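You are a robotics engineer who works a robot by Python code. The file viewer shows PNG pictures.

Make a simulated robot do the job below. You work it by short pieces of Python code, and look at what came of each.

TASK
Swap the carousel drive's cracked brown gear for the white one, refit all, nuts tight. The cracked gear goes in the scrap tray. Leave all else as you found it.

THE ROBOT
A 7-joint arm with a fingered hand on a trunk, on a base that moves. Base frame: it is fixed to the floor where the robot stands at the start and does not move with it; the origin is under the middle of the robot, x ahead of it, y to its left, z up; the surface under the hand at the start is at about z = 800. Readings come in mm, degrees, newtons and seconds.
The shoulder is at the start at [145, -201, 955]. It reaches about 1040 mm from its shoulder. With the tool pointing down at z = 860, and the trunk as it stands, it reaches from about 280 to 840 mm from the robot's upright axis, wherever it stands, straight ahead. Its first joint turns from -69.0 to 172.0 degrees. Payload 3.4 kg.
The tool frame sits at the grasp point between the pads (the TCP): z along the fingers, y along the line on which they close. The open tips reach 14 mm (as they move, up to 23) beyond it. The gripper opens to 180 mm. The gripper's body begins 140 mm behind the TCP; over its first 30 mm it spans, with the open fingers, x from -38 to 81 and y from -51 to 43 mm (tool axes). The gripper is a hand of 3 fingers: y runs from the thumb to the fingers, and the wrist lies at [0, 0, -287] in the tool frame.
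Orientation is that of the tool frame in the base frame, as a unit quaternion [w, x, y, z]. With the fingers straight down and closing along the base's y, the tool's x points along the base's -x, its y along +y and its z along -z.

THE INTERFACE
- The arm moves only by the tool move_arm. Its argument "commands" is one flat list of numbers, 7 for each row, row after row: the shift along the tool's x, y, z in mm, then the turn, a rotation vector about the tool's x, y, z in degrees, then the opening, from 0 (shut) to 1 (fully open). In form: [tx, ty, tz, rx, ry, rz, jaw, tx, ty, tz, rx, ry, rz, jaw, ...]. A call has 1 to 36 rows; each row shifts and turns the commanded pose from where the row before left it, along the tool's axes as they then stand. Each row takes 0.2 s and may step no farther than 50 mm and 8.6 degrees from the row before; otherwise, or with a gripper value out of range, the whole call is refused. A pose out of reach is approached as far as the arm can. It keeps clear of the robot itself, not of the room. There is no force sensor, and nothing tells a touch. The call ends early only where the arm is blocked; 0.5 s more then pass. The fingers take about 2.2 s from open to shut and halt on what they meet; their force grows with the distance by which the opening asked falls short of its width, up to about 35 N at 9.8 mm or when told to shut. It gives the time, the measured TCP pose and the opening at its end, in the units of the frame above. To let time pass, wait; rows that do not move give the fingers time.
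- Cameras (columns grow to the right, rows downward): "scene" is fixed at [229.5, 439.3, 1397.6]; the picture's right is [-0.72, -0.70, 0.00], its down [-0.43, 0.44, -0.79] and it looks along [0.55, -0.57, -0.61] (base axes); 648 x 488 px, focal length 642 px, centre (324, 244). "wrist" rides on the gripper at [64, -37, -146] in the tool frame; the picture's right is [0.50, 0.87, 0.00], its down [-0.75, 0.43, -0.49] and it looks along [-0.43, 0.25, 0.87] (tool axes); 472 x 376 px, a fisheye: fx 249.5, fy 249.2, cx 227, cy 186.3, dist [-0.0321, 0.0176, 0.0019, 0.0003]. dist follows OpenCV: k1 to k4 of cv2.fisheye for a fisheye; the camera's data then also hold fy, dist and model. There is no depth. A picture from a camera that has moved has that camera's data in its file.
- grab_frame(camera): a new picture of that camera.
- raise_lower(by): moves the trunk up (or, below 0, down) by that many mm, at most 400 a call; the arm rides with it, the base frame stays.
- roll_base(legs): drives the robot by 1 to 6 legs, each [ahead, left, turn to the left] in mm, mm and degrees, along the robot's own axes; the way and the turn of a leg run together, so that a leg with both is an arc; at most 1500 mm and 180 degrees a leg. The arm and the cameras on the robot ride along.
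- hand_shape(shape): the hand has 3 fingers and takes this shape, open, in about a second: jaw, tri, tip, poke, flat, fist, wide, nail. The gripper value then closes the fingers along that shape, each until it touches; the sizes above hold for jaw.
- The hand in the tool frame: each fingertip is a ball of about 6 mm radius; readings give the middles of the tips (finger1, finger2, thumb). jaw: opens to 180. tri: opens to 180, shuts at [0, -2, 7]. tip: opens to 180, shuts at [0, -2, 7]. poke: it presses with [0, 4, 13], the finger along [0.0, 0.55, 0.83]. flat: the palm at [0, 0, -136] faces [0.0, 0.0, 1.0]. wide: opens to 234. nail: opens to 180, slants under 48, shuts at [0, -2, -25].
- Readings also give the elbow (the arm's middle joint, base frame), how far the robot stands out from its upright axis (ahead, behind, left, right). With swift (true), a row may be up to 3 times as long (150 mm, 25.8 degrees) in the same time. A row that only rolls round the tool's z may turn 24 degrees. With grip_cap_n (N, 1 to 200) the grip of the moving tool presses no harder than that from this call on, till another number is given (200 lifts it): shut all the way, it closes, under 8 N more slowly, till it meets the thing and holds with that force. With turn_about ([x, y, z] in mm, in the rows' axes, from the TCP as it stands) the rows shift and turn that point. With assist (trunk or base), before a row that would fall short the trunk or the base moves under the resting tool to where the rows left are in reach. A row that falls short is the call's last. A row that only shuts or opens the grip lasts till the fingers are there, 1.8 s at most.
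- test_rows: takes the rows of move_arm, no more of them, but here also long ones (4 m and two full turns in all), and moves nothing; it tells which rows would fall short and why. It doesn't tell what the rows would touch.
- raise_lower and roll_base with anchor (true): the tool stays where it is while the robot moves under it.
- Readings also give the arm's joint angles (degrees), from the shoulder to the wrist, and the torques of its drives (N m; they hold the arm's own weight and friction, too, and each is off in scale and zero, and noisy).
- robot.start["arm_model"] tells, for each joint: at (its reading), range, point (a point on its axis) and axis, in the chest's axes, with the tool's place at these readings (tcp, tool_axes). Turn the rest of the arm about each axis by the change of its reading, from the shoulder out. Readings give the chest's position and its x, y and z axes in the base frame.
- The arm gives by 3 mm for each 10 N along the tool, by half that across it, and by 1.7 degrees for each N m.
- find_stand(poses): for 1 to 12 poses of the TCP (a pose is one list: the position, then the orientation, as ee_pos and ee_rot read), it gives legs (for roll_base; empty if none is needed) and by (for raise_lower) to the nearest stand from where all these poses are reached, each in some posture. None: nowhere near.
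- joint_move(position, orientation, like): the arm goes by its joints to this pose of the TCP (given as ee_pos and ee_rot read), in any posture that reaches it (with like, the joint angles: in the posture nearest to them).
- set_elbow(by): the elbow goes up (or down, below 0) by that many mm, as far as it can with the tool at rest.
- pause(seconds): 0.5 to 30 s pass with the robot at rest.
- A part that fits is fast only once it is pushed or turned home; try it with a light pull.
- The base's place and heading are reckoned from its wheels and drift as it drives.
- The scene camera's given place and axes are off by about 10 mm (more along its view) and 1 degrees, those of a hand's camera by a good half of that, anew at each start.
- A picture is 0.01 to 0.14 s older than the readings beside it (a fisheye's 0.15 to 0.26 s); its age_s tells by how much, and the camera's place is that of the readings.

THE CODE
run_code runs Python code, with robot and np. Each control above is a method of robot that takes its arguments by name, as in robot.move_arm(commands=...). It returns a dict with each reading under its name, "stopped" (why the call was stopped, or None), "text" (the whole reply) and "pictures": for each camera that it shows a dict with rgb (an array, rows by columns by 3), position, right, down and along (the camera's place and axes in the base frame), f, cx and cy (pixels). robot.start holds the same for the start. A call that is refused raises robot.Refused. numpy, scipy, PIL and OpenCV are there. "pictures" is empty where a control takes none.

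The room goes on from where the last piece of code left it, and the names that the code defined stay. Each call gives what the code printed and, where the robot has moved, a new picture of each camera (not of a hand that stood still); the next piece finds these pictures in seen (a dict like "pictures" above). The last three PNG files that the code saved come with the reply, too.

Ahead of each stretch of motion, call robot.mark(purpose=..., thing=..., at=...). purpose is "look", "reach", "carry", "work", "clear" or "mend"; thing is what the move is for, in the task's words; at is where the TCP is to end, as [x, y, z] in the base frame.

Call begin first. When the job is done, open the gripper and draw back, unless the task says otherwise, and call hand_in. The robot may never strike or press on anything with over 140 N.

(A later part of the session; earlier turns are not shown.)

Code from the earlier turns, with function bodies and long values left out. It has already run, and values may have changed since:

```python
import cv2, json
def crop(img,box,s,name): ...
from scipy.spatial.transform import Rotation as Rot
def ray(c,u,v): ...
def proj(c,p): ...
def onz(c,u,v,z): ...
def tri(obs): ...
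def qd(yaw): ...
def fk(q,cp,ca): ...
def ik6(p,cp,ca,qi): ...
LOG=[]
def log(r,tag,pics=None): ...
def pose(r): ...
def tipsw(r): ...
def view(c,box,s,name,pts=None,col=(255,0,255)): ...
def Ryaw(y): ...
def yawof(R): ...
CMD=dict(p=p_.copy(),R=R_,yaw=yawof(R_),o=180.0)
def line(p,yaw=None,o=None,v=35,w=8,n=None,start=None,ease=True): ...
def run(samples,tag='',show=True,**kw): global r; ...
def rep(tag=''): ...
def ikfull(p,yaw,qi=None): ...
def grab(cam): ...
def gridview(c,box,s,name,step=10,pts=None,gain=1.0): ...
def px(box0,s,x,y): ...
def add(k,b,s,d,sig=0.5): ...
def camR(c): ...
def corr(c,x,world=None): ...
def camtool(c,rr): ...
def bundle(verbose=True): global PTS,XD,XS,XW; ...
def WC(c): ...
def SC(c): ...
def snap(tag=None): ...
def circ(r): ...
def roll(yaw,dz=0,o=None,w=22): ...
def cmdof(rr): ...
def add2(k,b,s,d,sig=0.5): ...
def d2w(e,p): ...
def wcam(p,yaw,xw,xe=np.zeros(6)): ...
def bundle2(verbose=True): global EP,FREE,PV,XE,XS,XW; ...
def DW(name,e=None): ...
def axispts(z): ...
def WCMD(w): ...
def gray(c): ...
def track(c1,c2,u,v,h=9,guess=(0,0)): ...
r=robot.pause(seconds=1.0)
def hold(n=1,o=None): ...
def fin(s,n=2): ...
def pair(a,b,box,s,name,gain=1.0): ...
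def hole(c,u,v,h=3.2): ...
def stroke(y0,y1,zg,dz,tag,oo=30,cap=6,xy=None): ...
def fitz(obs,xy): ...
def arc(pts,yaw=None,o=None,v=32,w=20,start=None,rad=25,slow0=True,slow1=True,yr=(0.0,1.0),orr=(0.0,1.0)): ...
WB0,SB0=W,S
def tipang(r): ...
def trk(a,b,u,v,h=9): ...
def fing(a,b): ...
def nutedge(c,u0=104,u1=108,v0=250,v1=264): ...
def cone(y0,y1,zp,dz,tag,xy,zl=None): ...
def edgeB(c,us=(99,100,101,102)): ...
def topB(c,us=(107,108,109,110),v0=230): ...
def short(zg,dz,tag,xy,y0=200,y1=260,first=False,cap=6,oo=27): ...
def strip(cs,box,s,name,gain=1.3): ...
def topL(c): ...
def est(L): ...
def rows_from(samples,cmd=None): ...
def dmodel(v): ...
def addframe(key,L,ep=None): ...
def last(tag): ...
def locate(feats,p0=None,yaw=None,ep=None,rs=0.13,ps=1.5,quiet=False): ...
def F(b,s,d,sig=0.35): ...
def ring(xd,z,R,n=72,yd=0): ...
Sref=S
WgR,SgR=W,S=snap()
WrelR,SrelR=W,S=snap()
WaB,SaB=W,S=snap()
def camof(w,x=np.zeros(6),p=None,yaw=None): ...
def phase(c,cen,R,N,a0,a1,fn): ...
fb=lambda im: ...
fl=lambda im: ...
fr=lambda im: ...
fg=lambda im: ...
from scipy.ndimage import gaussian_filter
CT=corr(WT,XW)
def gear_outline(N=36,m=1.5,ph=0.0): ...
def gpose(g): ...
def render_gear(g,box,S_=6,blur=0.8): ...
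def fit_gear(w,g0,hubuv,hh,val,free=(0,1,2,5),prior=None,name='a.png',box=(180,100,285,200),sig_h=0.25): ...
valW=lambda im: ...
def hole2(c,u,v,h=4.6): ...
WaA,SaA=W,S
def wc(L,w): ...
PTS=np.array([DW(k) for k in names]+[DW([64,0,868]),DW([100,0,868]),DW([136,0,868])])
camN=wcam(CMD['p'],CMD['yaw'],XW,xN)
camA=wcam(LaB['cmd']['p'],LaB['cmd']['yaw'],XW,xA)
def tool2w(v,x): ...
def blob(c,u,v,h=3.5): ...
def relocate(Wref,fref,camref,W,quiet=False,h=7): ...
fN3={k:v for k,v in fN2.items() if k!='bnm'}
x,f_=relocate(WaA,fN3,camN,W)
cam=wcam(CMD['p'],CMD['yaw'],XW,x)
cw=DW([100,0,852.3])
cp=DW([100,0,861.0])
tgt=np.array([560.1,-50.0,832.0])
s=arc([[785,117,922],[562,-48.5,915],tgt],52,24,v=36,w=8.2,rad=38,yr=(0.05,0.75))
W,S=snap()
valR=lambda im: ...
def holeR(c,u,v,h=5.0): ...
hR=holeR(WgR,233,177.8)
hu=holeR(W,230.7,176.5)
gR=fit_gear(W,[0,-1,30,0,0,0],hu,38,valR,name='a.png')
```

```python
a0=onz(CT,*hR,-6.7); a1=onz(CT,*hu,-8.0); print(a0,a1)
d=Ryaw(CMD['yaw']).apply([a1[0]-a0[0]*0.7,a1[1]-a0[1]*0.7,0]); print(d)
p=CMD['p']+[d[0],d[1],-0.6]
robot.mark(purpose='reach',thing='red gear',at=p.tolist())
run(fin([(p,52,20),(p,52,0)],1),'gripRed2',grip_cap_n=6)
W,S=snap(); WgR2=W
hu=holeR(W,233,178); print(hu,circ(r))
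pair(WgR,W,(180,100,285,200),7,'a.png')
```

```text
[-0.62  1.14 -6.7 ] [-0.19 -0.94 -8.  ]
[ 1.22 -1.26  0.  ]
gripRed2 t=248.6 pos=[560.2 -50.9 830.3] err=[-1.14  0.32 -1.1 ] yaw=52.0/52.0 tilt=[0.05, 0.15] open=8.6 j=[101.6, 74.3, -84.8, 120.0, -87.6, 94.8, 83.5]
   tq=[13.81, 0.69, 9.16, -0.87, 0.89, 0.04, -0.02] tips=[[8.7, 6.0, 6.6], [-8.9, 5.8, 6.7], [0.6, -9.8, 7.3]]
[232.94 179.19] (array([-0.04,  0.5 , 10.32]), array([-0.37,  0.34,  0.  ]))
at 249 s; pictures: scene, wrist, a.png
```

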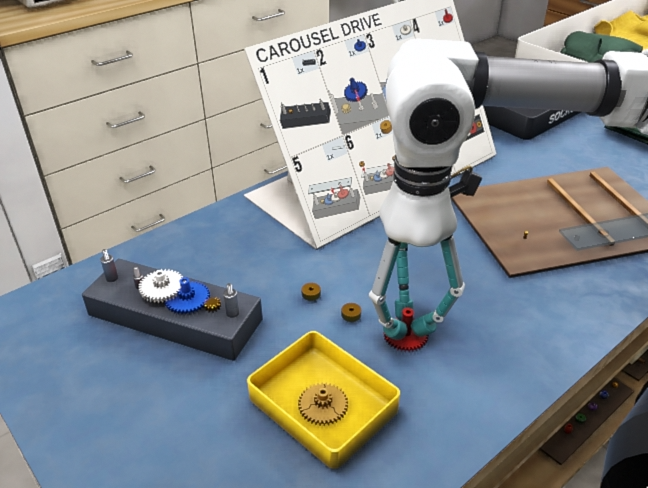

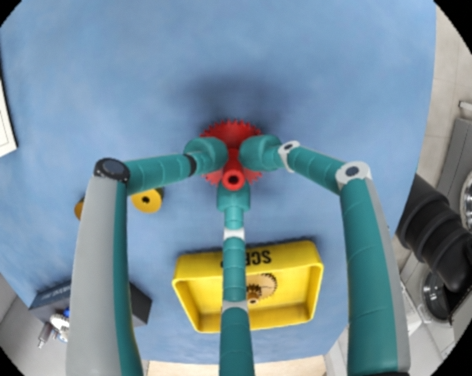

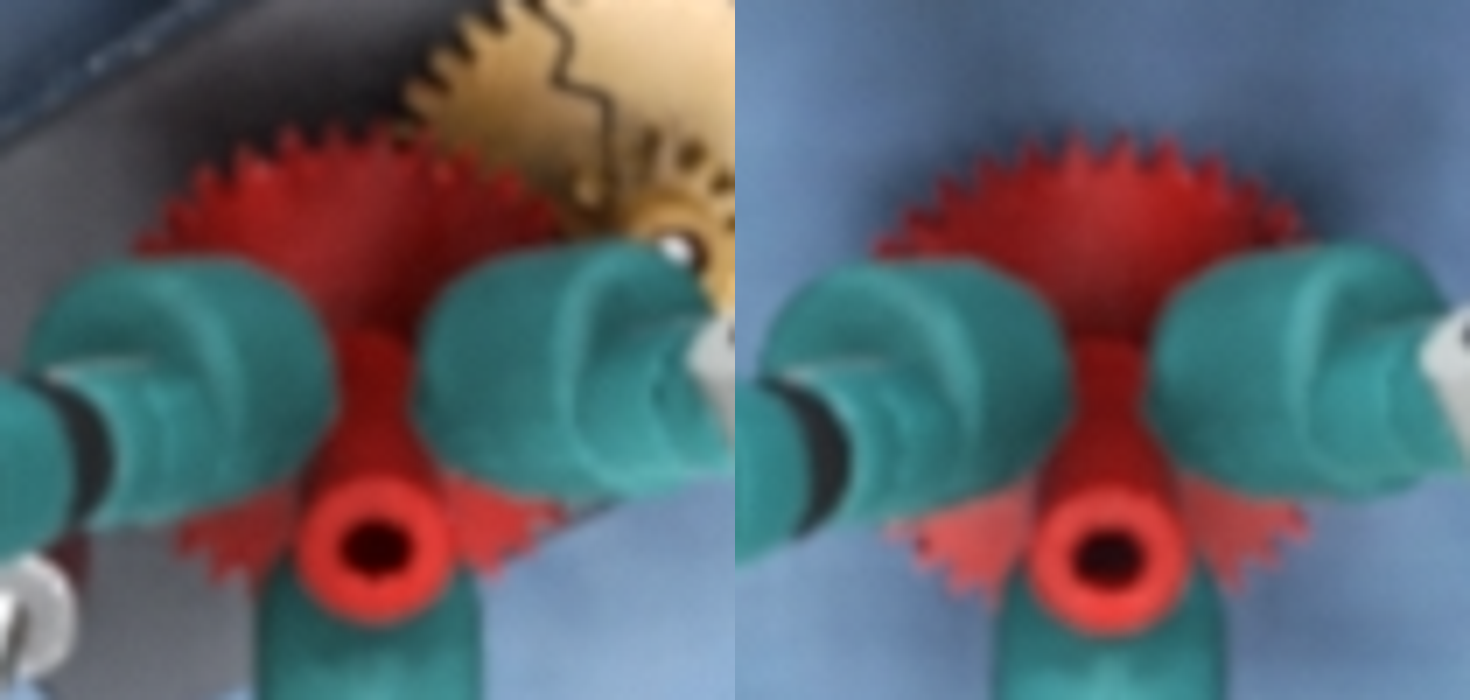

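```python
yaw=57.0
a1=onz(CT,*hu,-8.6); print(a1)
d=Ryaw(yaw).apply([a1[0],a1[1],0]); tgt=np.r_[np.array([842.5,150.5])-d[:2],910.0]; print(tgt)
robot.mark(purpose='carry',thing='red gear',at=[tgt[0],tgt[1],889.5])
p=CMD['p']
s=arc([[p[0]+4,p[1]+3,925],[tgt[0]-2,tgt[1]-2,936],tgt],yaw,0,v=28,w=8,rad=45,yr=(0.2,0.8))
for q in [x[0] for x in s]:
    dd=[round(np.hypot(*(q[:2]-k))) for k in ([633,-28],[717,99],[809.8,137],[884,167])]
    if min(dd)<50: print(q.round(0).tolist(),dd,'bottom',round(q[2]-36))
run(fin(s,2),'aboveAxR')
W,S=snap(); WaR,SaR=W,S
hu=holeR(W,233,179); print(hu,circ(r),est(LOG[-1]))
gridview(WCMD(W),(120,60,380,260),4.5,'a.png',pts=PTS)
pair(WgR2,W,(180,100,285,200),7,'b.png')
gridview(SC(S),(90,205,190,305),9,'c.png',pts=np.array([DW([136,0,868]),DW([136,0,854]),DW([136,0,918])]))
```

```text
[-0.72  1.   -8.6 ]
[842.95 149.35 910.  ]
[587.0, -33.0, 924.0] [46, 185, 280, 358] bottom 888
[606.0, -19.0, 927.0] [28, 162, 257, 335] bottom 891
[626.0, -5.0, 927.0] [24, 138, 232, 310] bottom 891
[647.0, 10.0, 928.0] [40, 113, 207, 284] bottom 892
[711.0, 55.0, 931.0] [114, 45, 129, 206] bottom 895
[731.0, 70.0, 932.0] [139, 33, 103, 181] bottom 896
[752.0, 84.0, 932.0] [163, 38, 79, 156] bottom 896
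[789.0, 110.0, 934.0] [208, 73, 34, 111] bottom 898
[805.0, 122.0, 935.0] [228, 91, 16, 91] bottom 899
[820.0, 132.0, 934.0] [246, 108, 11, 73] bottom 898
[832.0, 141.0, 933.0] [261, 123, 23, 58] bottom 897
[841.0, 148.0, 927.0] [272, 133, 33, 47] bottom 891
[842.0, 149.0, 918.0] [274, 135, 35, 45] bottom 882
[843.0, 149.0, 912.0] [275, 135, 35, 45] bottom 876
[843.0, 149.0, 910.0] [275, 136, 35, 45] bottom 874
aboveAxR t=254.2 pos=[841.9 149.  910. ] err=[-1.08 -0.35  0.  ] yaw=57.0/57.0 tilt=[0.01, -0.26] open=8.6 j=[108.2, 21.1, -83.8, 55.1, -90.1, 100.9, 67.1]
   tq=[29.02, 0.44, 8.66, -0.24, 0.9, 0.02, 0.01] tips=[[9.2, 4.6, 7.6], [-8.9, 5.8, 6.7], [-0.4, -11.4, 7.0]]
[231.73 178.61] (array([-0.24, -0.62, 10.78]), array([ 0.65, -0.14,  0.  ])) [[841.9  149.   910.  ]
 [843.26 150.49 909.1 ]]
at 254 s; pictures: scene, wrist, a.png, b.png, c.png
```

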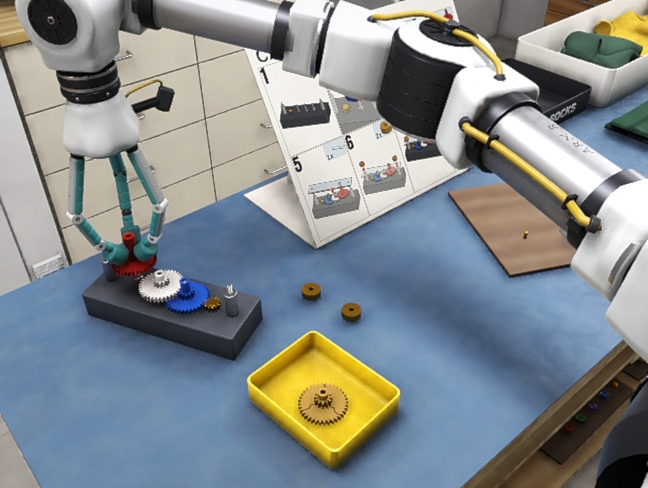

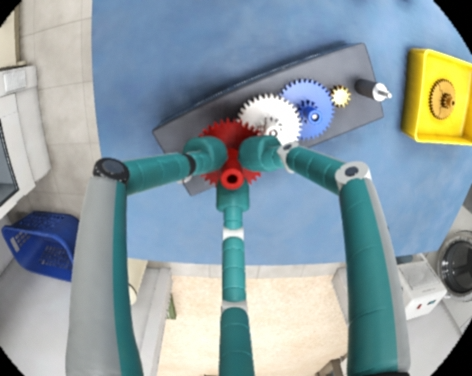

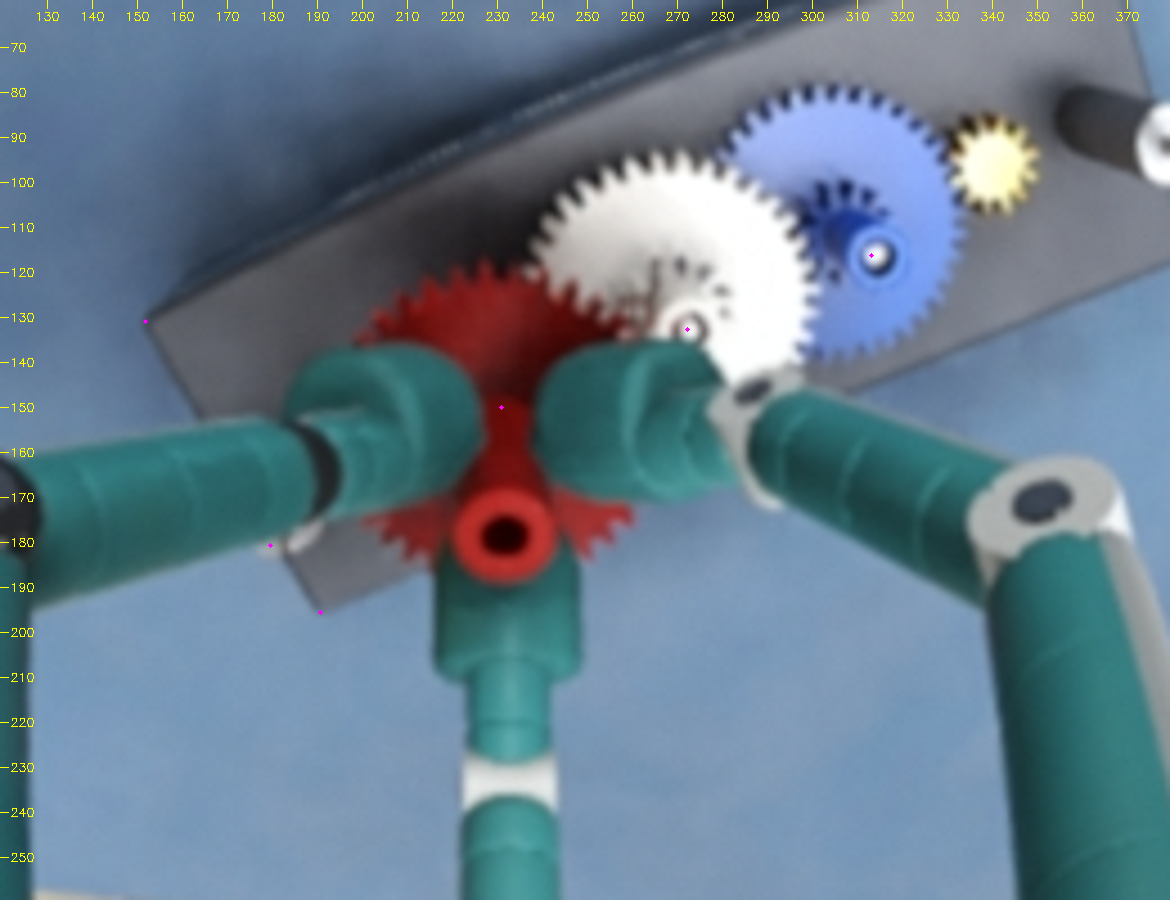

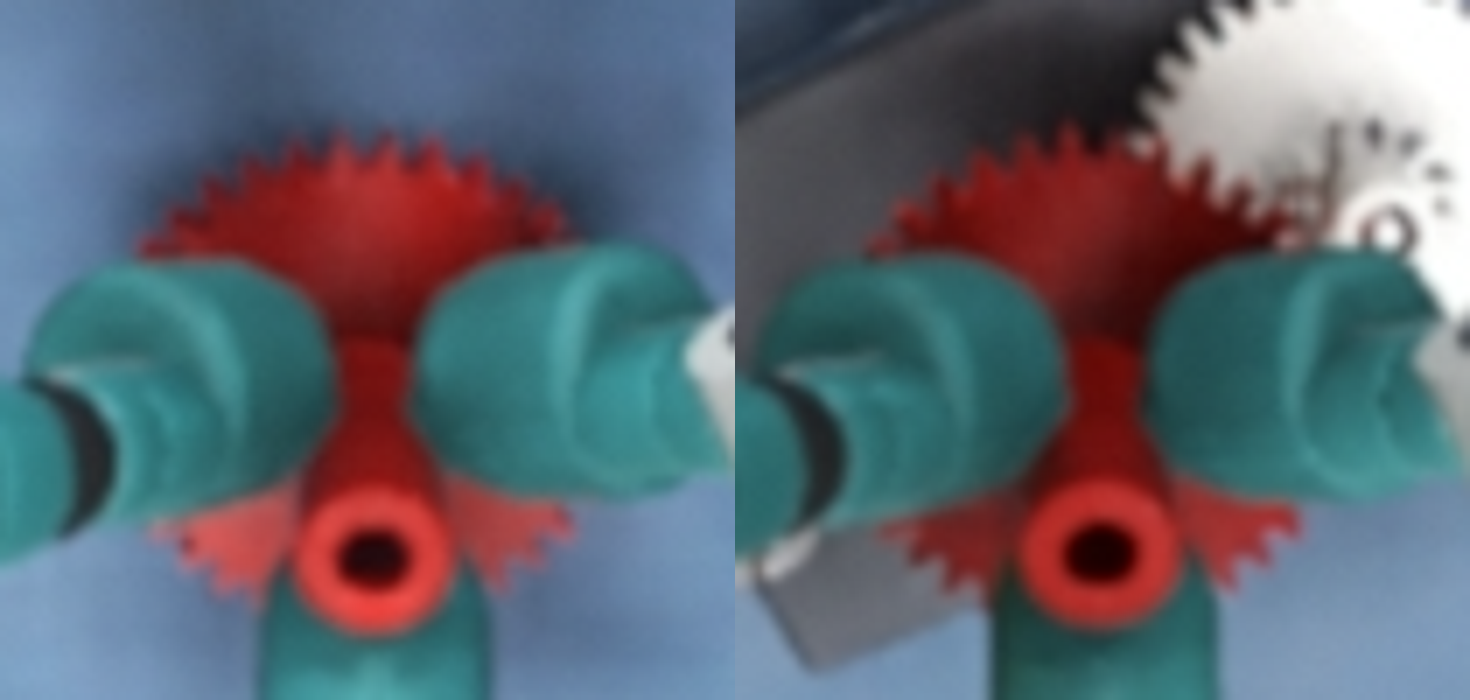

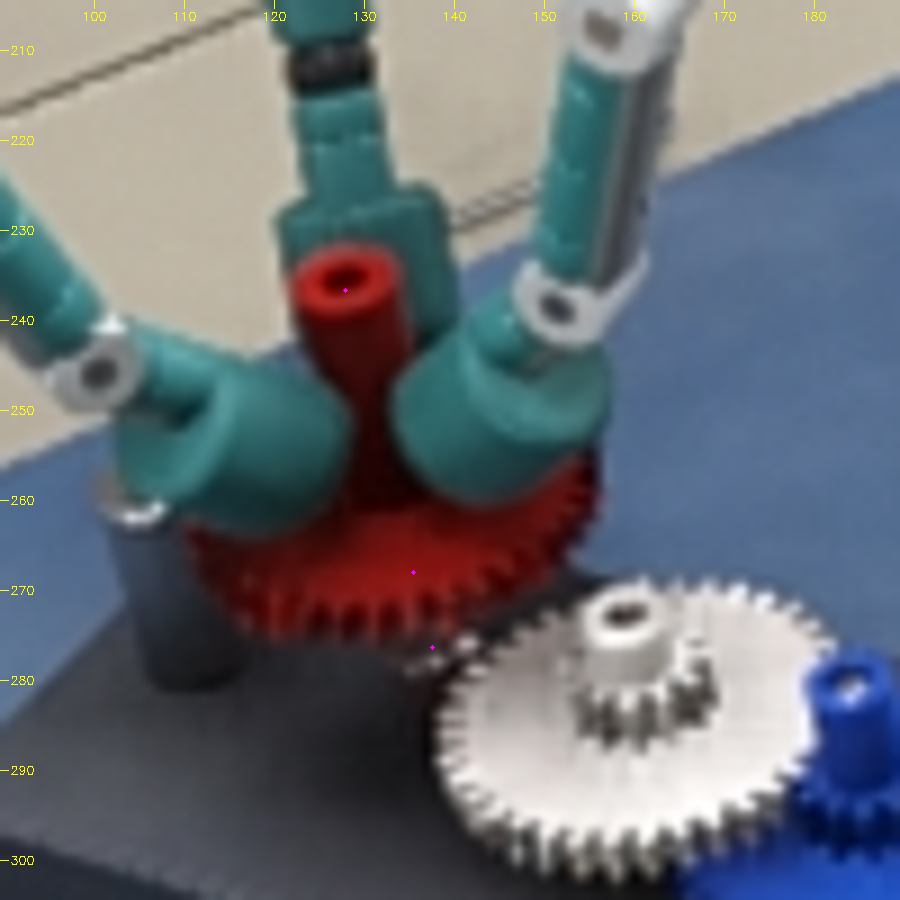

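```python
def render_gear2(g,box,S_=6,blur=0.8):
    c,R=gpose(g); im=np.zeros(((box[3]-box[1])*S_,(box[2]-box[0])*S_),np.uint8)
    for dz in (0,1.5,3,4.5,6):
        uv=proj(CT,R.apply(gear_outline(ph=g[5])+[0,0,dz])+c)
        cv2.fillPoly(im,[np.round(((uv-[box[0],box[1]]+0.5)*S_-0.5)*16).astype(np.int32)],255,cv2.LINE_8,4)
    return gaussian_filter(cv2.resize(im.astype(np.float32)/255,(box[2]-box[0],box[3]-box[1]),interpolation=cv2.INTER_AREA),blur)
render_gear1=render_gear; render_gear=render_gear2
valR=lambda im: 255*(im[...,0]-im[...,1])/(im[...,0]+im[...,1]+20)
h2=holeR(WgR2,233,179)
gA_=fit_gear(WgR2,[-0.7,1,29.4,0,0,5],h2,38,valR,free=(0,1,3,4,5),name='d.png')
gS_=fit_gear(WgR,[-0.6,1.1,31.3,0,0,4],hR,38,valR,free=(0,1,3,4,5),name='a.png')
gN=fit_gear(WaR,[-0.7,0,29.4,0,0,5],hu,38,valR,free=(0,1,3,4,5),name='b.png')
LgR=last('gripRed')
gridview(wc(LgR,WgR),(130,20,420,220),4.5,'c.png',pts=PTS)
gridview(WCMD(WaR),(130,20,420,220),4.5,'e.png',pts=PTS)
```

```text
gear [-1.39, 1.07, 29.4, -0.23, -1.21, 5.02] rms 0.135 hub res [0.01, -0.23]
gear [-1.1, 0.59, 31.3, 0.31, -0.97, 4.29] rms 0.171 hub res [-0.34, -0.45]
gear [-1.85, 0.32, 29.4, -0.66, -1.3, 5.31] rms 0.181 hub res [-0.58, 0.09]
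at 254 s; pictures: b.png, c.png, e.png
```

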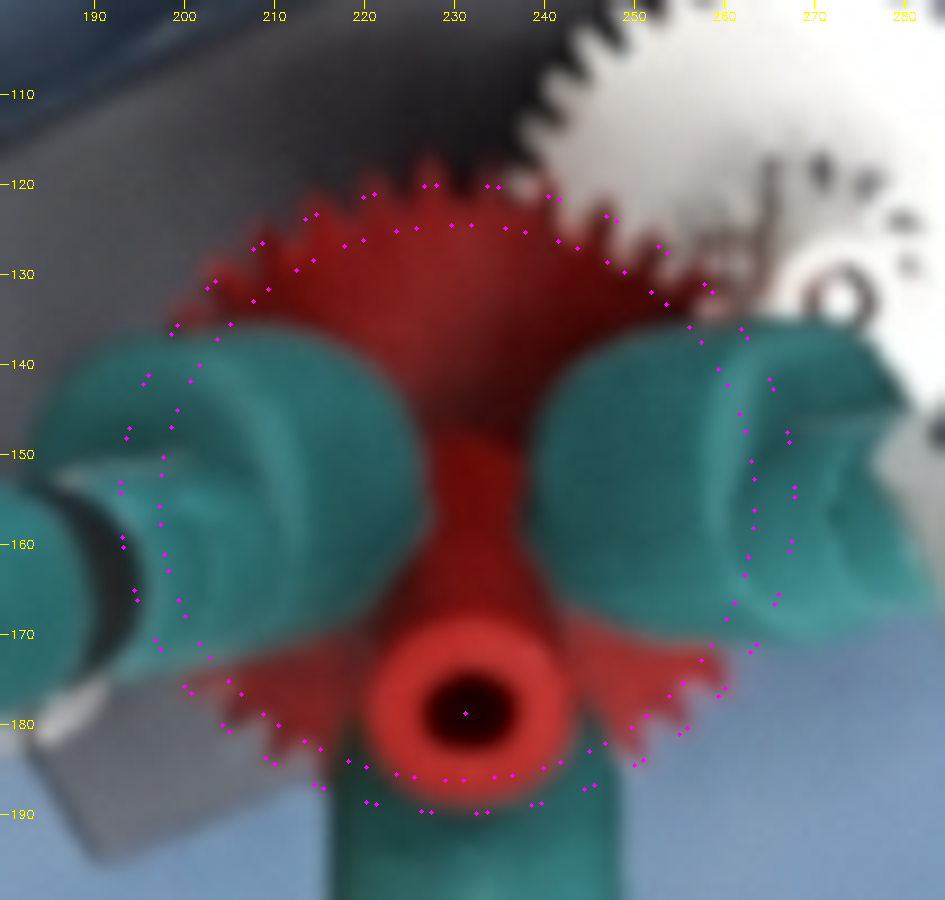

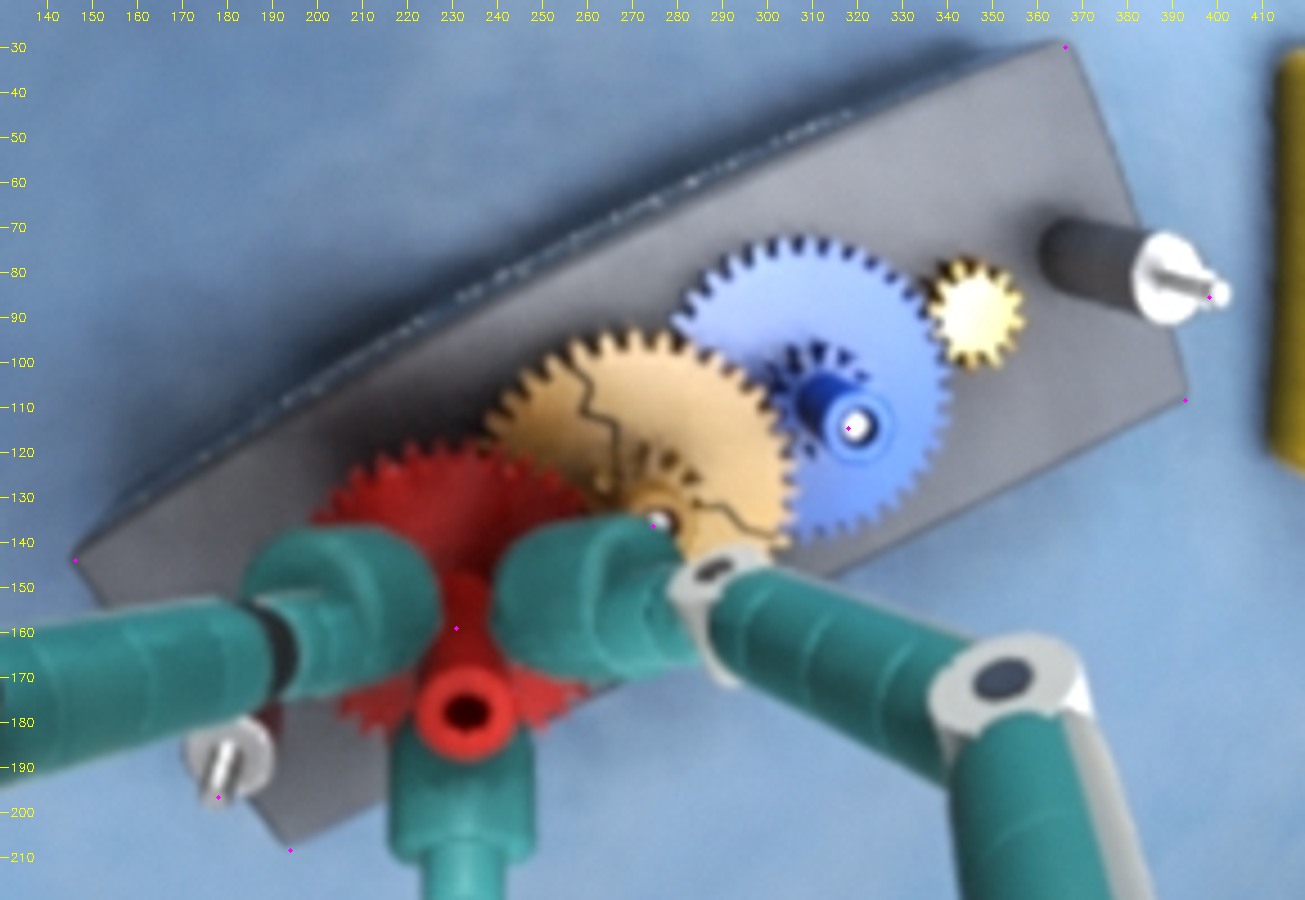

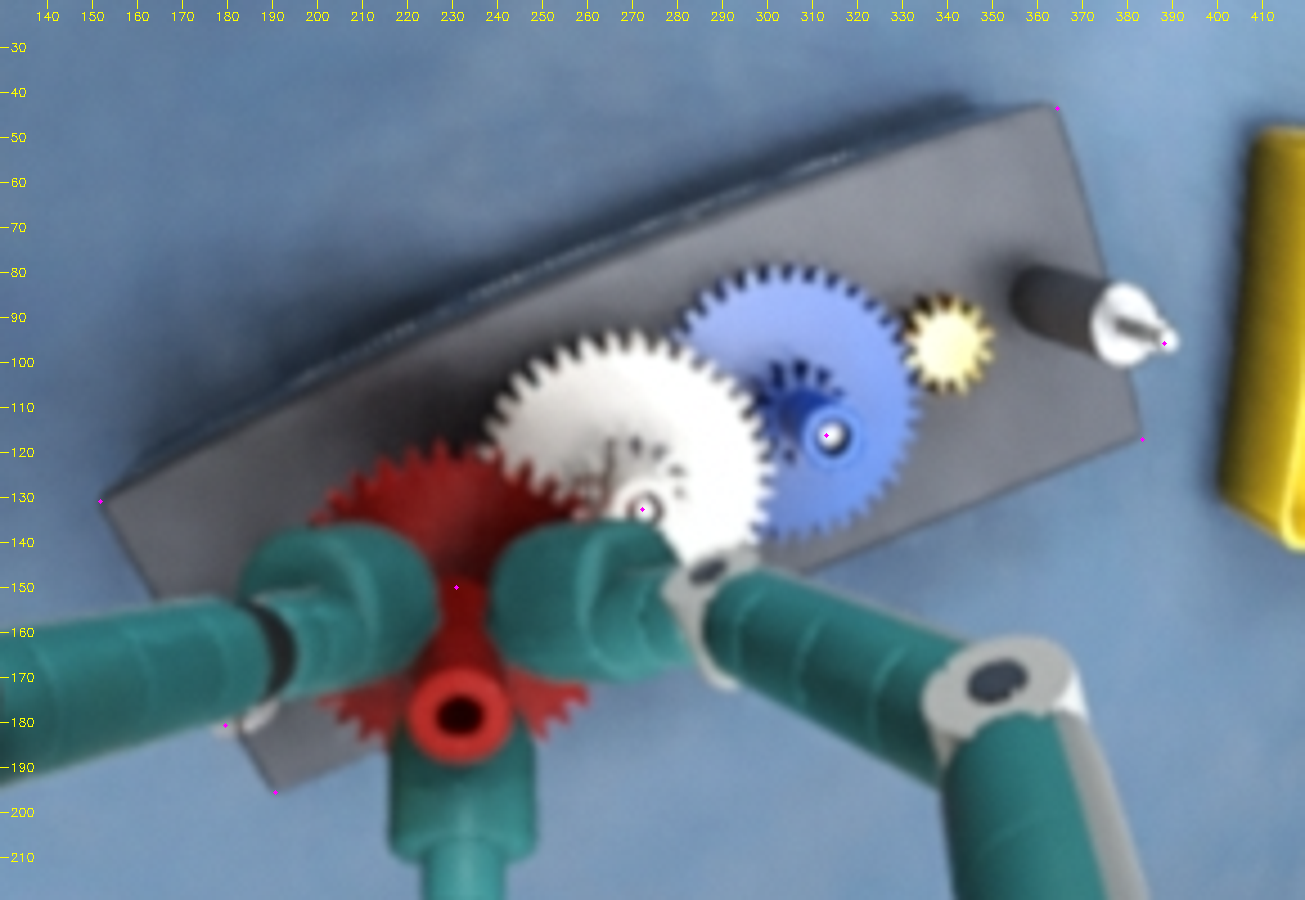

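```python
b0=(130,20)
fS=F(b0,4.5,{'sA':(1220,293),(64,0,868):(856,425),(100,0,868):(660,521),'bnm':(1068,40),'bnp':(1187,399),'bfm':(73,563),'bfp':(290,848),'sB':(216,797)})
xS=locate(fS,LgR['cmd']['p'],LgR['cmd']['yaw'])
fR=F(b0,4.5,{'sA':(1168,341),(64,0,868):(831,436),(100,0,868):(644,510),'bnm':(1056,102),'bnp':(1142,438),'bfm':(101,503),'bfp':(277,794)})
xR=locate(fR); camR=wcam(CMD['p'],CMD['yaw'],XW,xR)
def t2w(v,x,p,yaw): return p+x[:3]+(Rot.from_rotvec(np.radians(x[3:]))*Ryaw(yaw)).apply(v)
for nm,gg,x,p,yw in (('seated',gS_,xS,LgR['cmd']['p'],52),('now',gN,xR,CMD['p'],CMD['yaw'])):
    c,R=gpose(gg); print(nm,'bottom',t2w(c+R.apply([0,0,6]),x,p,yw),'top',t2w(c+R.apply([0,0,-38]),x,p,yw),'az',(180+yw+x[5]-gg[5])%10)
hs=hole(Sref,131,249.8,2.6); hn=hole(SaR,127.8,235.0,2.6); print(hs,hn,proj(SC(S),np.array([DW([136,0,898]),DW([136,0,918])])))
cam=dict(camR); cam['rgb']=WaR['rgb']
print('white',[phase(cam,cw,27.3,36,a,a+50,lambda im:im[...,0]) for a in (100,120,220,250,280)])
cam2=wcam(LgR['cmd']['p'],52,XW,xS); cam2['rgb']=WgR['rgb']
print('brown',[phase(cam2,cw,27.3,36,a,a+50,lambda im:im[...,0]-im[...,2]) for a in (100,120,220,250,280)])
```

```text
locate off [0.54, 1.07, -1.81, 0.01, 0.06, 0.06] res [-0.6, -0.1, -0.3, -0.2, -0.5, 0.4, 0.8, 0.4, 1.0, -0.4, -0.0, -1.2, 0.0, 0.5, 0.4, 0.0]
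locate off [0.34, -0.02, -0.67, 0.02, 0.04, -0.21] res [-0.4, 0.0, -0.5, -0.3, 0.1, -0.2, 0.4, 0.8, 0.5, -0.1, -0.1, 0.1, 0.0, 0.1]
seated bottom [843.51 151.7  852.39] top [842.91 151.25 896.38] az 7.764082141831068
now bottom [844.07 151.22 873.93] top [843.98 150.09 917.92] az 1.4868576546611223
Traceback (most recent call last):
  File "code103", line 9, in <module>
    hs=hole(Sref,131,249.8,2.6); hn=hole(SaR,127.8,235.0,2.6); print(hs,hn,proj(SC(S),np.array([DW([136,0,898]),DW([136,0,918])])))
                                                                                ~~^^^
  File "code15", line 6, in SC
    def SC(c): return corr(c,XS)
                      ~~~~^^^^^^
  File "code14", line 4, in corr
    Rm=camR(c); u,_,vt=np.linalg.svd(Rm); Rm=u@vt
TypeError: 'dict' object is not callable
at 254 s; pictures: none, as the robot has not moved
```

```python
camRed=camR
import linecache
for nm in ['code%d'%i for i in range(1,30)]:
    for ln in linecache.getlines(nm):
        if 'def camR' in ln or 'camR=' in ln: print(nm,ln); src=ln
exec(src)
print(camR(S))
```

```text
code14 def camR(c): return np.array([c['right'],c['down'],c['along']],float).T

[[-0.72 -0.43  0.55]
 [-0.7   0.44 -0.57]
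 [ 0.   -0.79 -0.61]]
at 254 s; pictures: none, as the robot has not moved
```

```python
print(hs,hn,proj(SC(S),np.array([DW([136,0,898]),DW([136,0,918])])))
cm=dict(camRed); cm['rgb']=WaR['rgb']
print('white',[phase(cm,cw,27.3,36,a,a+50,lambda im:im[...,0]) for a in (100,120,220,250,280)])
cam2=wcam(LgR['cmd']['p'],52,XW,xS); cam2['rgb']=WgR['rgb']
print('brown',[phase(cam2,cw,27.3,36,a,a+50,lambda im:im[...,0]-im[...,2]) for a in (100,120,220,250,280)])
sc=SC(S)
for nm,h_,cc,uvw in (('seated',hole(SgR,131,249.8,2.6),cam2,hR),('now',hn,cm,hu)):
    o1,d1=ray(sc,*h_); o2,d2=ray(cc,*uvw)
    t=np.linalg.lstsq(np.c_[d1,-d2],o2-o1,rcond=None)[0]; print(nm,h_,o1+t[0]*d1,o2+t[1]*d2)
pair(SgR,SaR,(105,220,165,290),12,'a.png',gain=1.3)
```

```text
[130.56 250.04] [127.74 235.52] [[130.94 249.51]
 [127.82 236.68]]
white [(6.25, 0.9), (4.82, 3.9), (6.59, 20.8), (6.27, 26.7), (5.75, 26.5)]
brown [(2.75, 0.6), (5.93, 4.0), (7.85, 6.1), (7.56, 6.7), (7.11, 6.4)]
seated [131.   250.23] [842.58 150.9  897.44] [842.69 151.02 897.51]
now [127.74 235.52] [843.91 149.88 919.08] [843.61 149.54 918.9 ]
at 254 s; pictures: a.png
```

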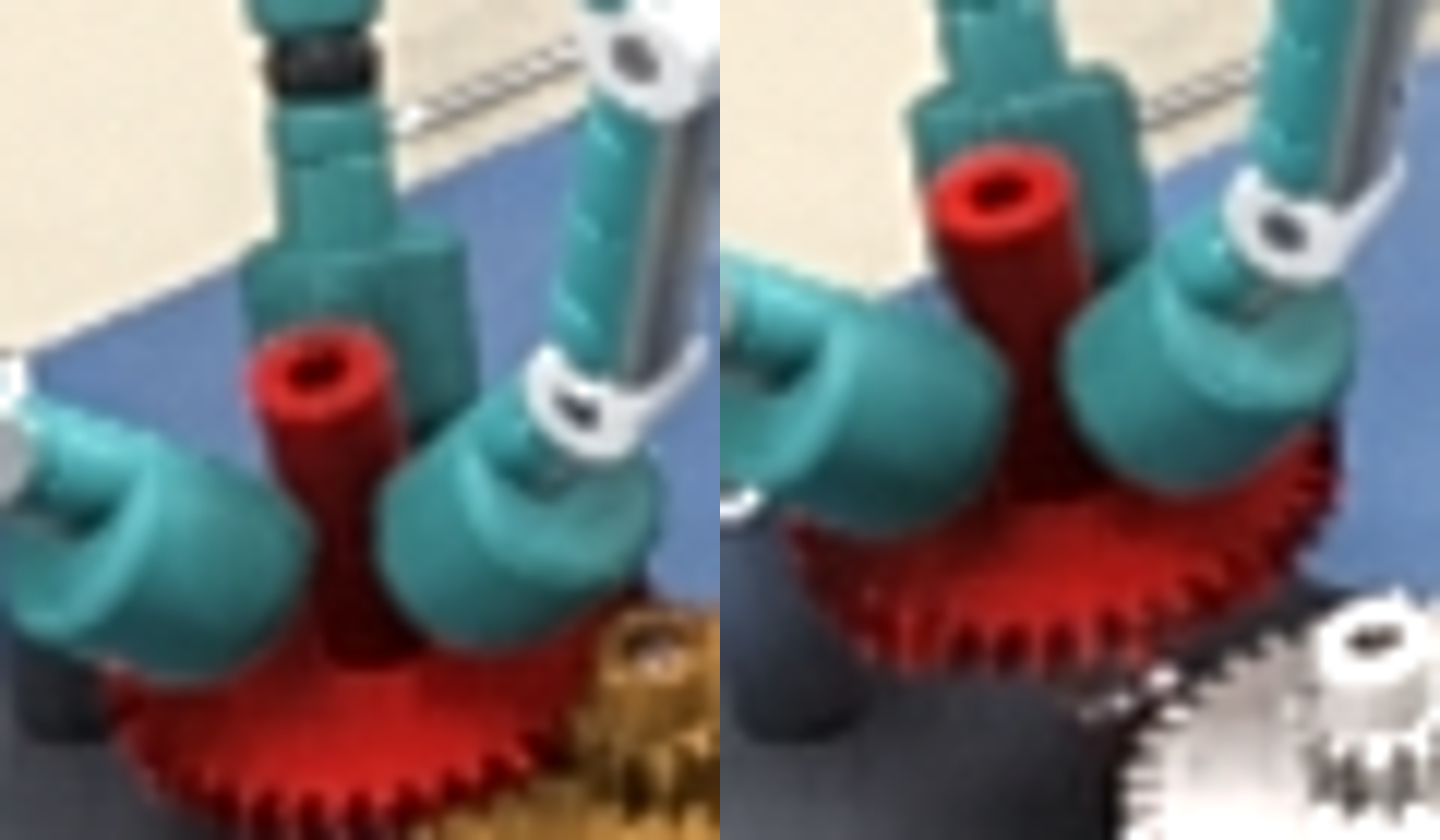

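```python
p=CMD['p']+[-0.6,0.5,0]
robot.mark(purpose='work',thing='red gear',at=[p[0],p[1],888.5])
s=[(p+[0,0,-2.5],57,0)]; s+=line([p[0],p[1],898.8],57,0,n=4,ease=False,start=s[-1])
run(fin(s,2),'inR')
W,S=snap()
fR2={k:v for k,v in fR.items() if k in ('sA',(64,0,868),(100,0,868),'bfm','bnm','bnp')}
x,f_=relocate(WaR,fR2,camRed,W)
def redstate(W,S,x,g0,hs0):
    hu=holeR(W,232,179); cm=wcam(CMD['p'],CMD['yaw'],XW,x); sc=SC(S)
    h_=hole(S,*hs0,2.6); o1,d1=ray(sc,*h_); o2,d2=ray(cm,*hu); t=np.linalg.lstsq(np.c_[d1,-d2],o2-o1,rcond=None)[0]; top=(o1+t[0]*d1+o2+t[1]*d2)/2
    g=np.array(g0); g[2]=CMD['p'][2]+x[2]-top[2]+38
    g=fit_gear(W,g,hu,38,valR,free=(0,1,3,4,5),name='a.png'); c,R=gpose(g)
    print('hub px',hu,h_,'top',top,'bottom',tool2w(c+R.apply([0,0,6]),x),'az',round((180+CMD['yaw']+x[5]-g[5])%10,2)); return g
gN2=redstate(W,S,x,gN,proj(SC(S),DW([136,0,908.5])))
gridview(SC(S),(90,205,190,305),9,'c.png',gain=1.2)
print('drive',trk(SB0,S,233,345))
```

```text
inR t=255.7 pos=[841.2 151.1 898.5] err=[-1.17  1.23 -0.3 ] yaw=57.0/57.0 tilt=[-0.09, -0.31] open=8.6 j=[107.3, 21.4, -83.9, 55.8, -90.4, 100.1, 67.5]
   tq=[28.96, 0.53, 8.62, -0.09, 0.87, -0.03, 0.04] tips=[[9.2, 4.6, 7.6], [-8.9, 5.8, 6.7], [-0.4, -11.4, 7.0]]
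locate off [0.86, 0.01, 2.21, 0.06, 0.08, -0.18] res [-1.6, -0.4, -0.7, -1.1, 0.2, 0.1, 8.0, 0.3, 10.0, 13.5, -0.2, 0.1]
gear [-2.08, 0.52, 30.41, -0.31, -1.26, 5.11] rms 0.168 hub res [-0.24, -0.03]
hub px [231.76 178.62] [129.42 242.91] top [843.26 150.74 908.6 ] bottom [843.93 152.08 864.6 ] az 1.71
drive [0.01, -0.0]
at 256 s; pictures: scene, wrist, a.png, c.png
```

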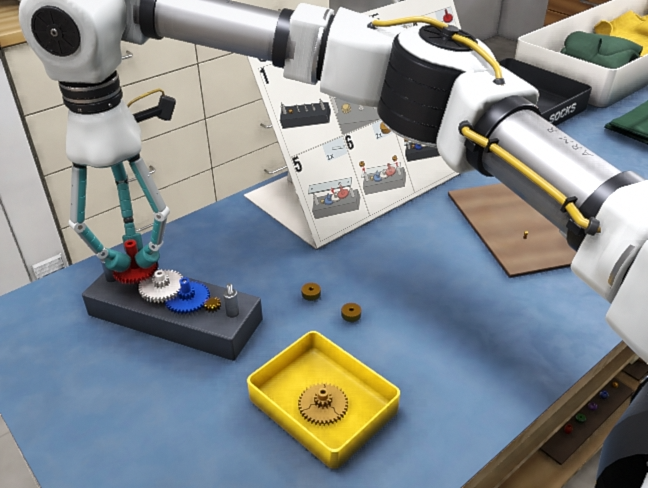

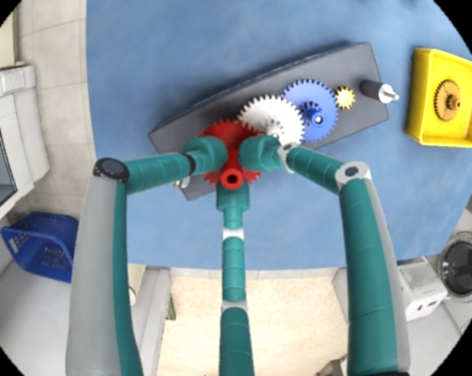

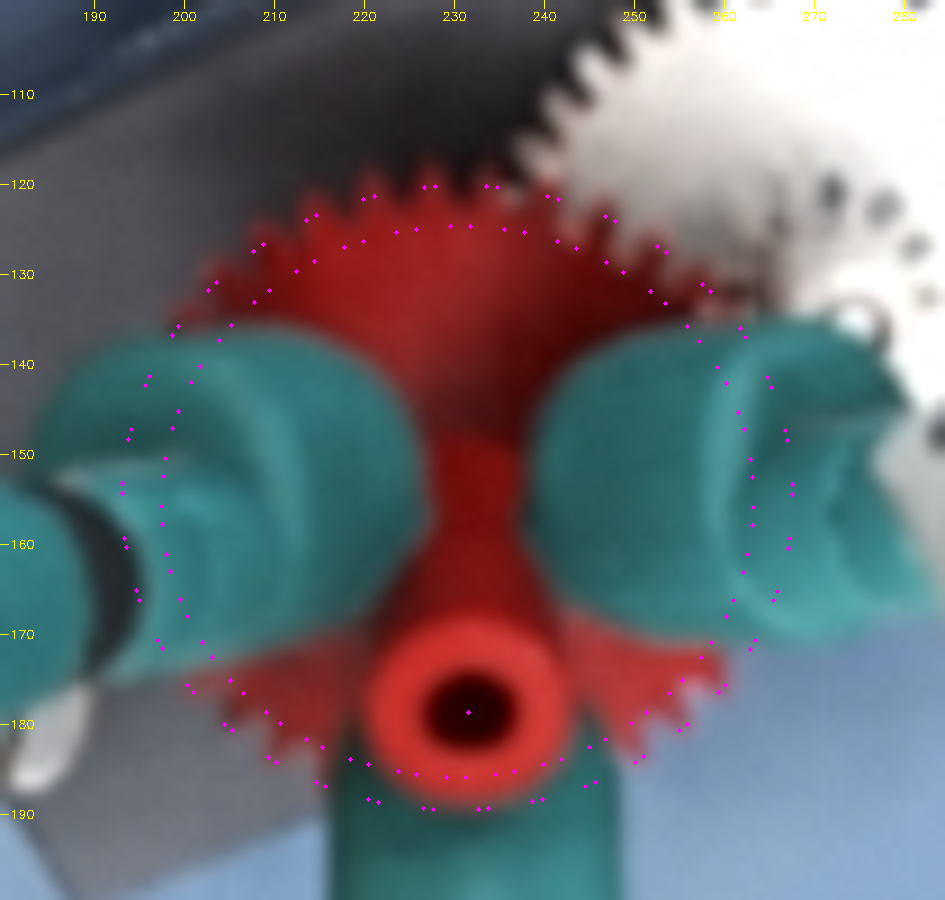

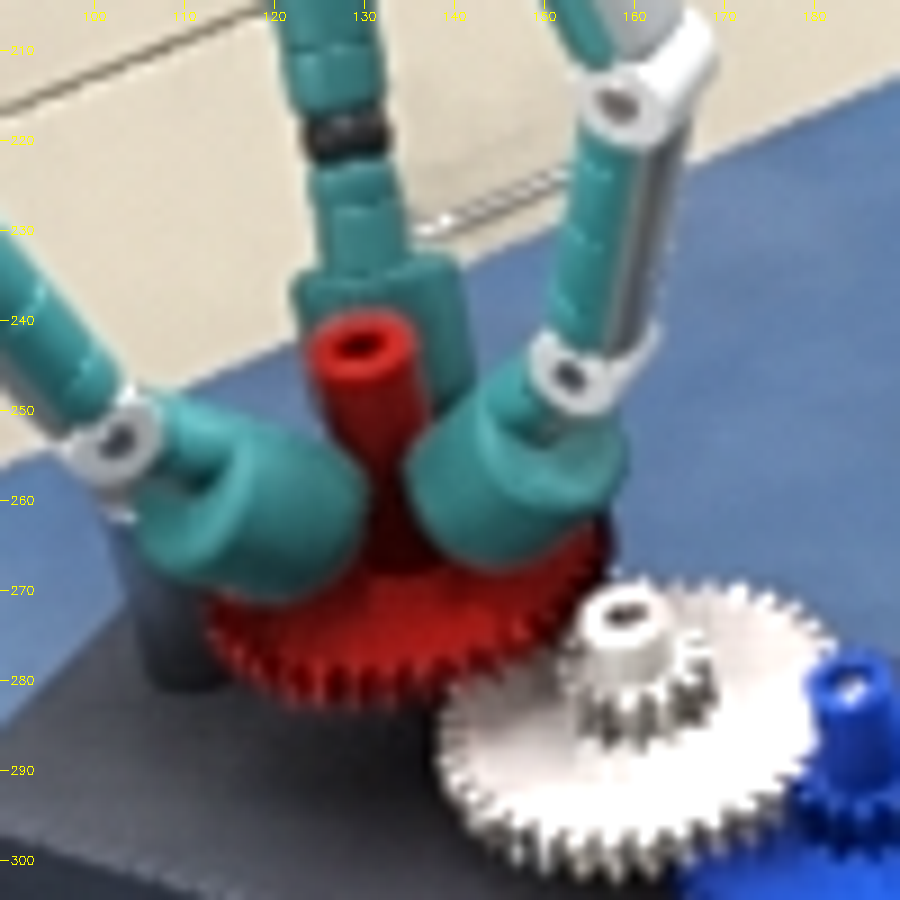

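```python
p=CMD['p']+[-0.2,0.0,0]
run(fin(line([p[0],p[1],887.3],57,0,n=5,ease=False),2),'seatR')
W,S=snap()
print(holeR(W,232,179),hole(S,131,249.8,2.6),'ref',hole(Sref,131,249.8,2.6),hole(SgR,131,249.8,2.6))
pair(SgR,S,(105,230,175,300),10,'a.png',gain=1.3)
pair(WgR,W,(180,100,285,200),7,'b.png')
print('drive',trk(SB0,S,233,345))
```

```text
seatR t=257.2 pos=[841.6 151.  887.6] err=[-0.55  1.1   0.3 ] yaw=57.0/57.0 tilt=[-0.05, -0.16] open=8.8 j=[106.4, 21.6, -84.1, 56.4, -90.7, 99.2, 67.8]
   tq=[28.49, -0.4, 8.45, -0.49, 0.79, -0.01, -0.04] tips=[[8.9, 4.8, 7.3], [-9.2, 5.3, 7.9], [-0.4, -11.4, 7.0]]
[231.53 178.87] [130.54 249.95] ref [130.56 250.04] [131.   250.23]
drive [-0.01, 0.02]
at 257 s; pictures: scene, wrist, a.png, b.png
```

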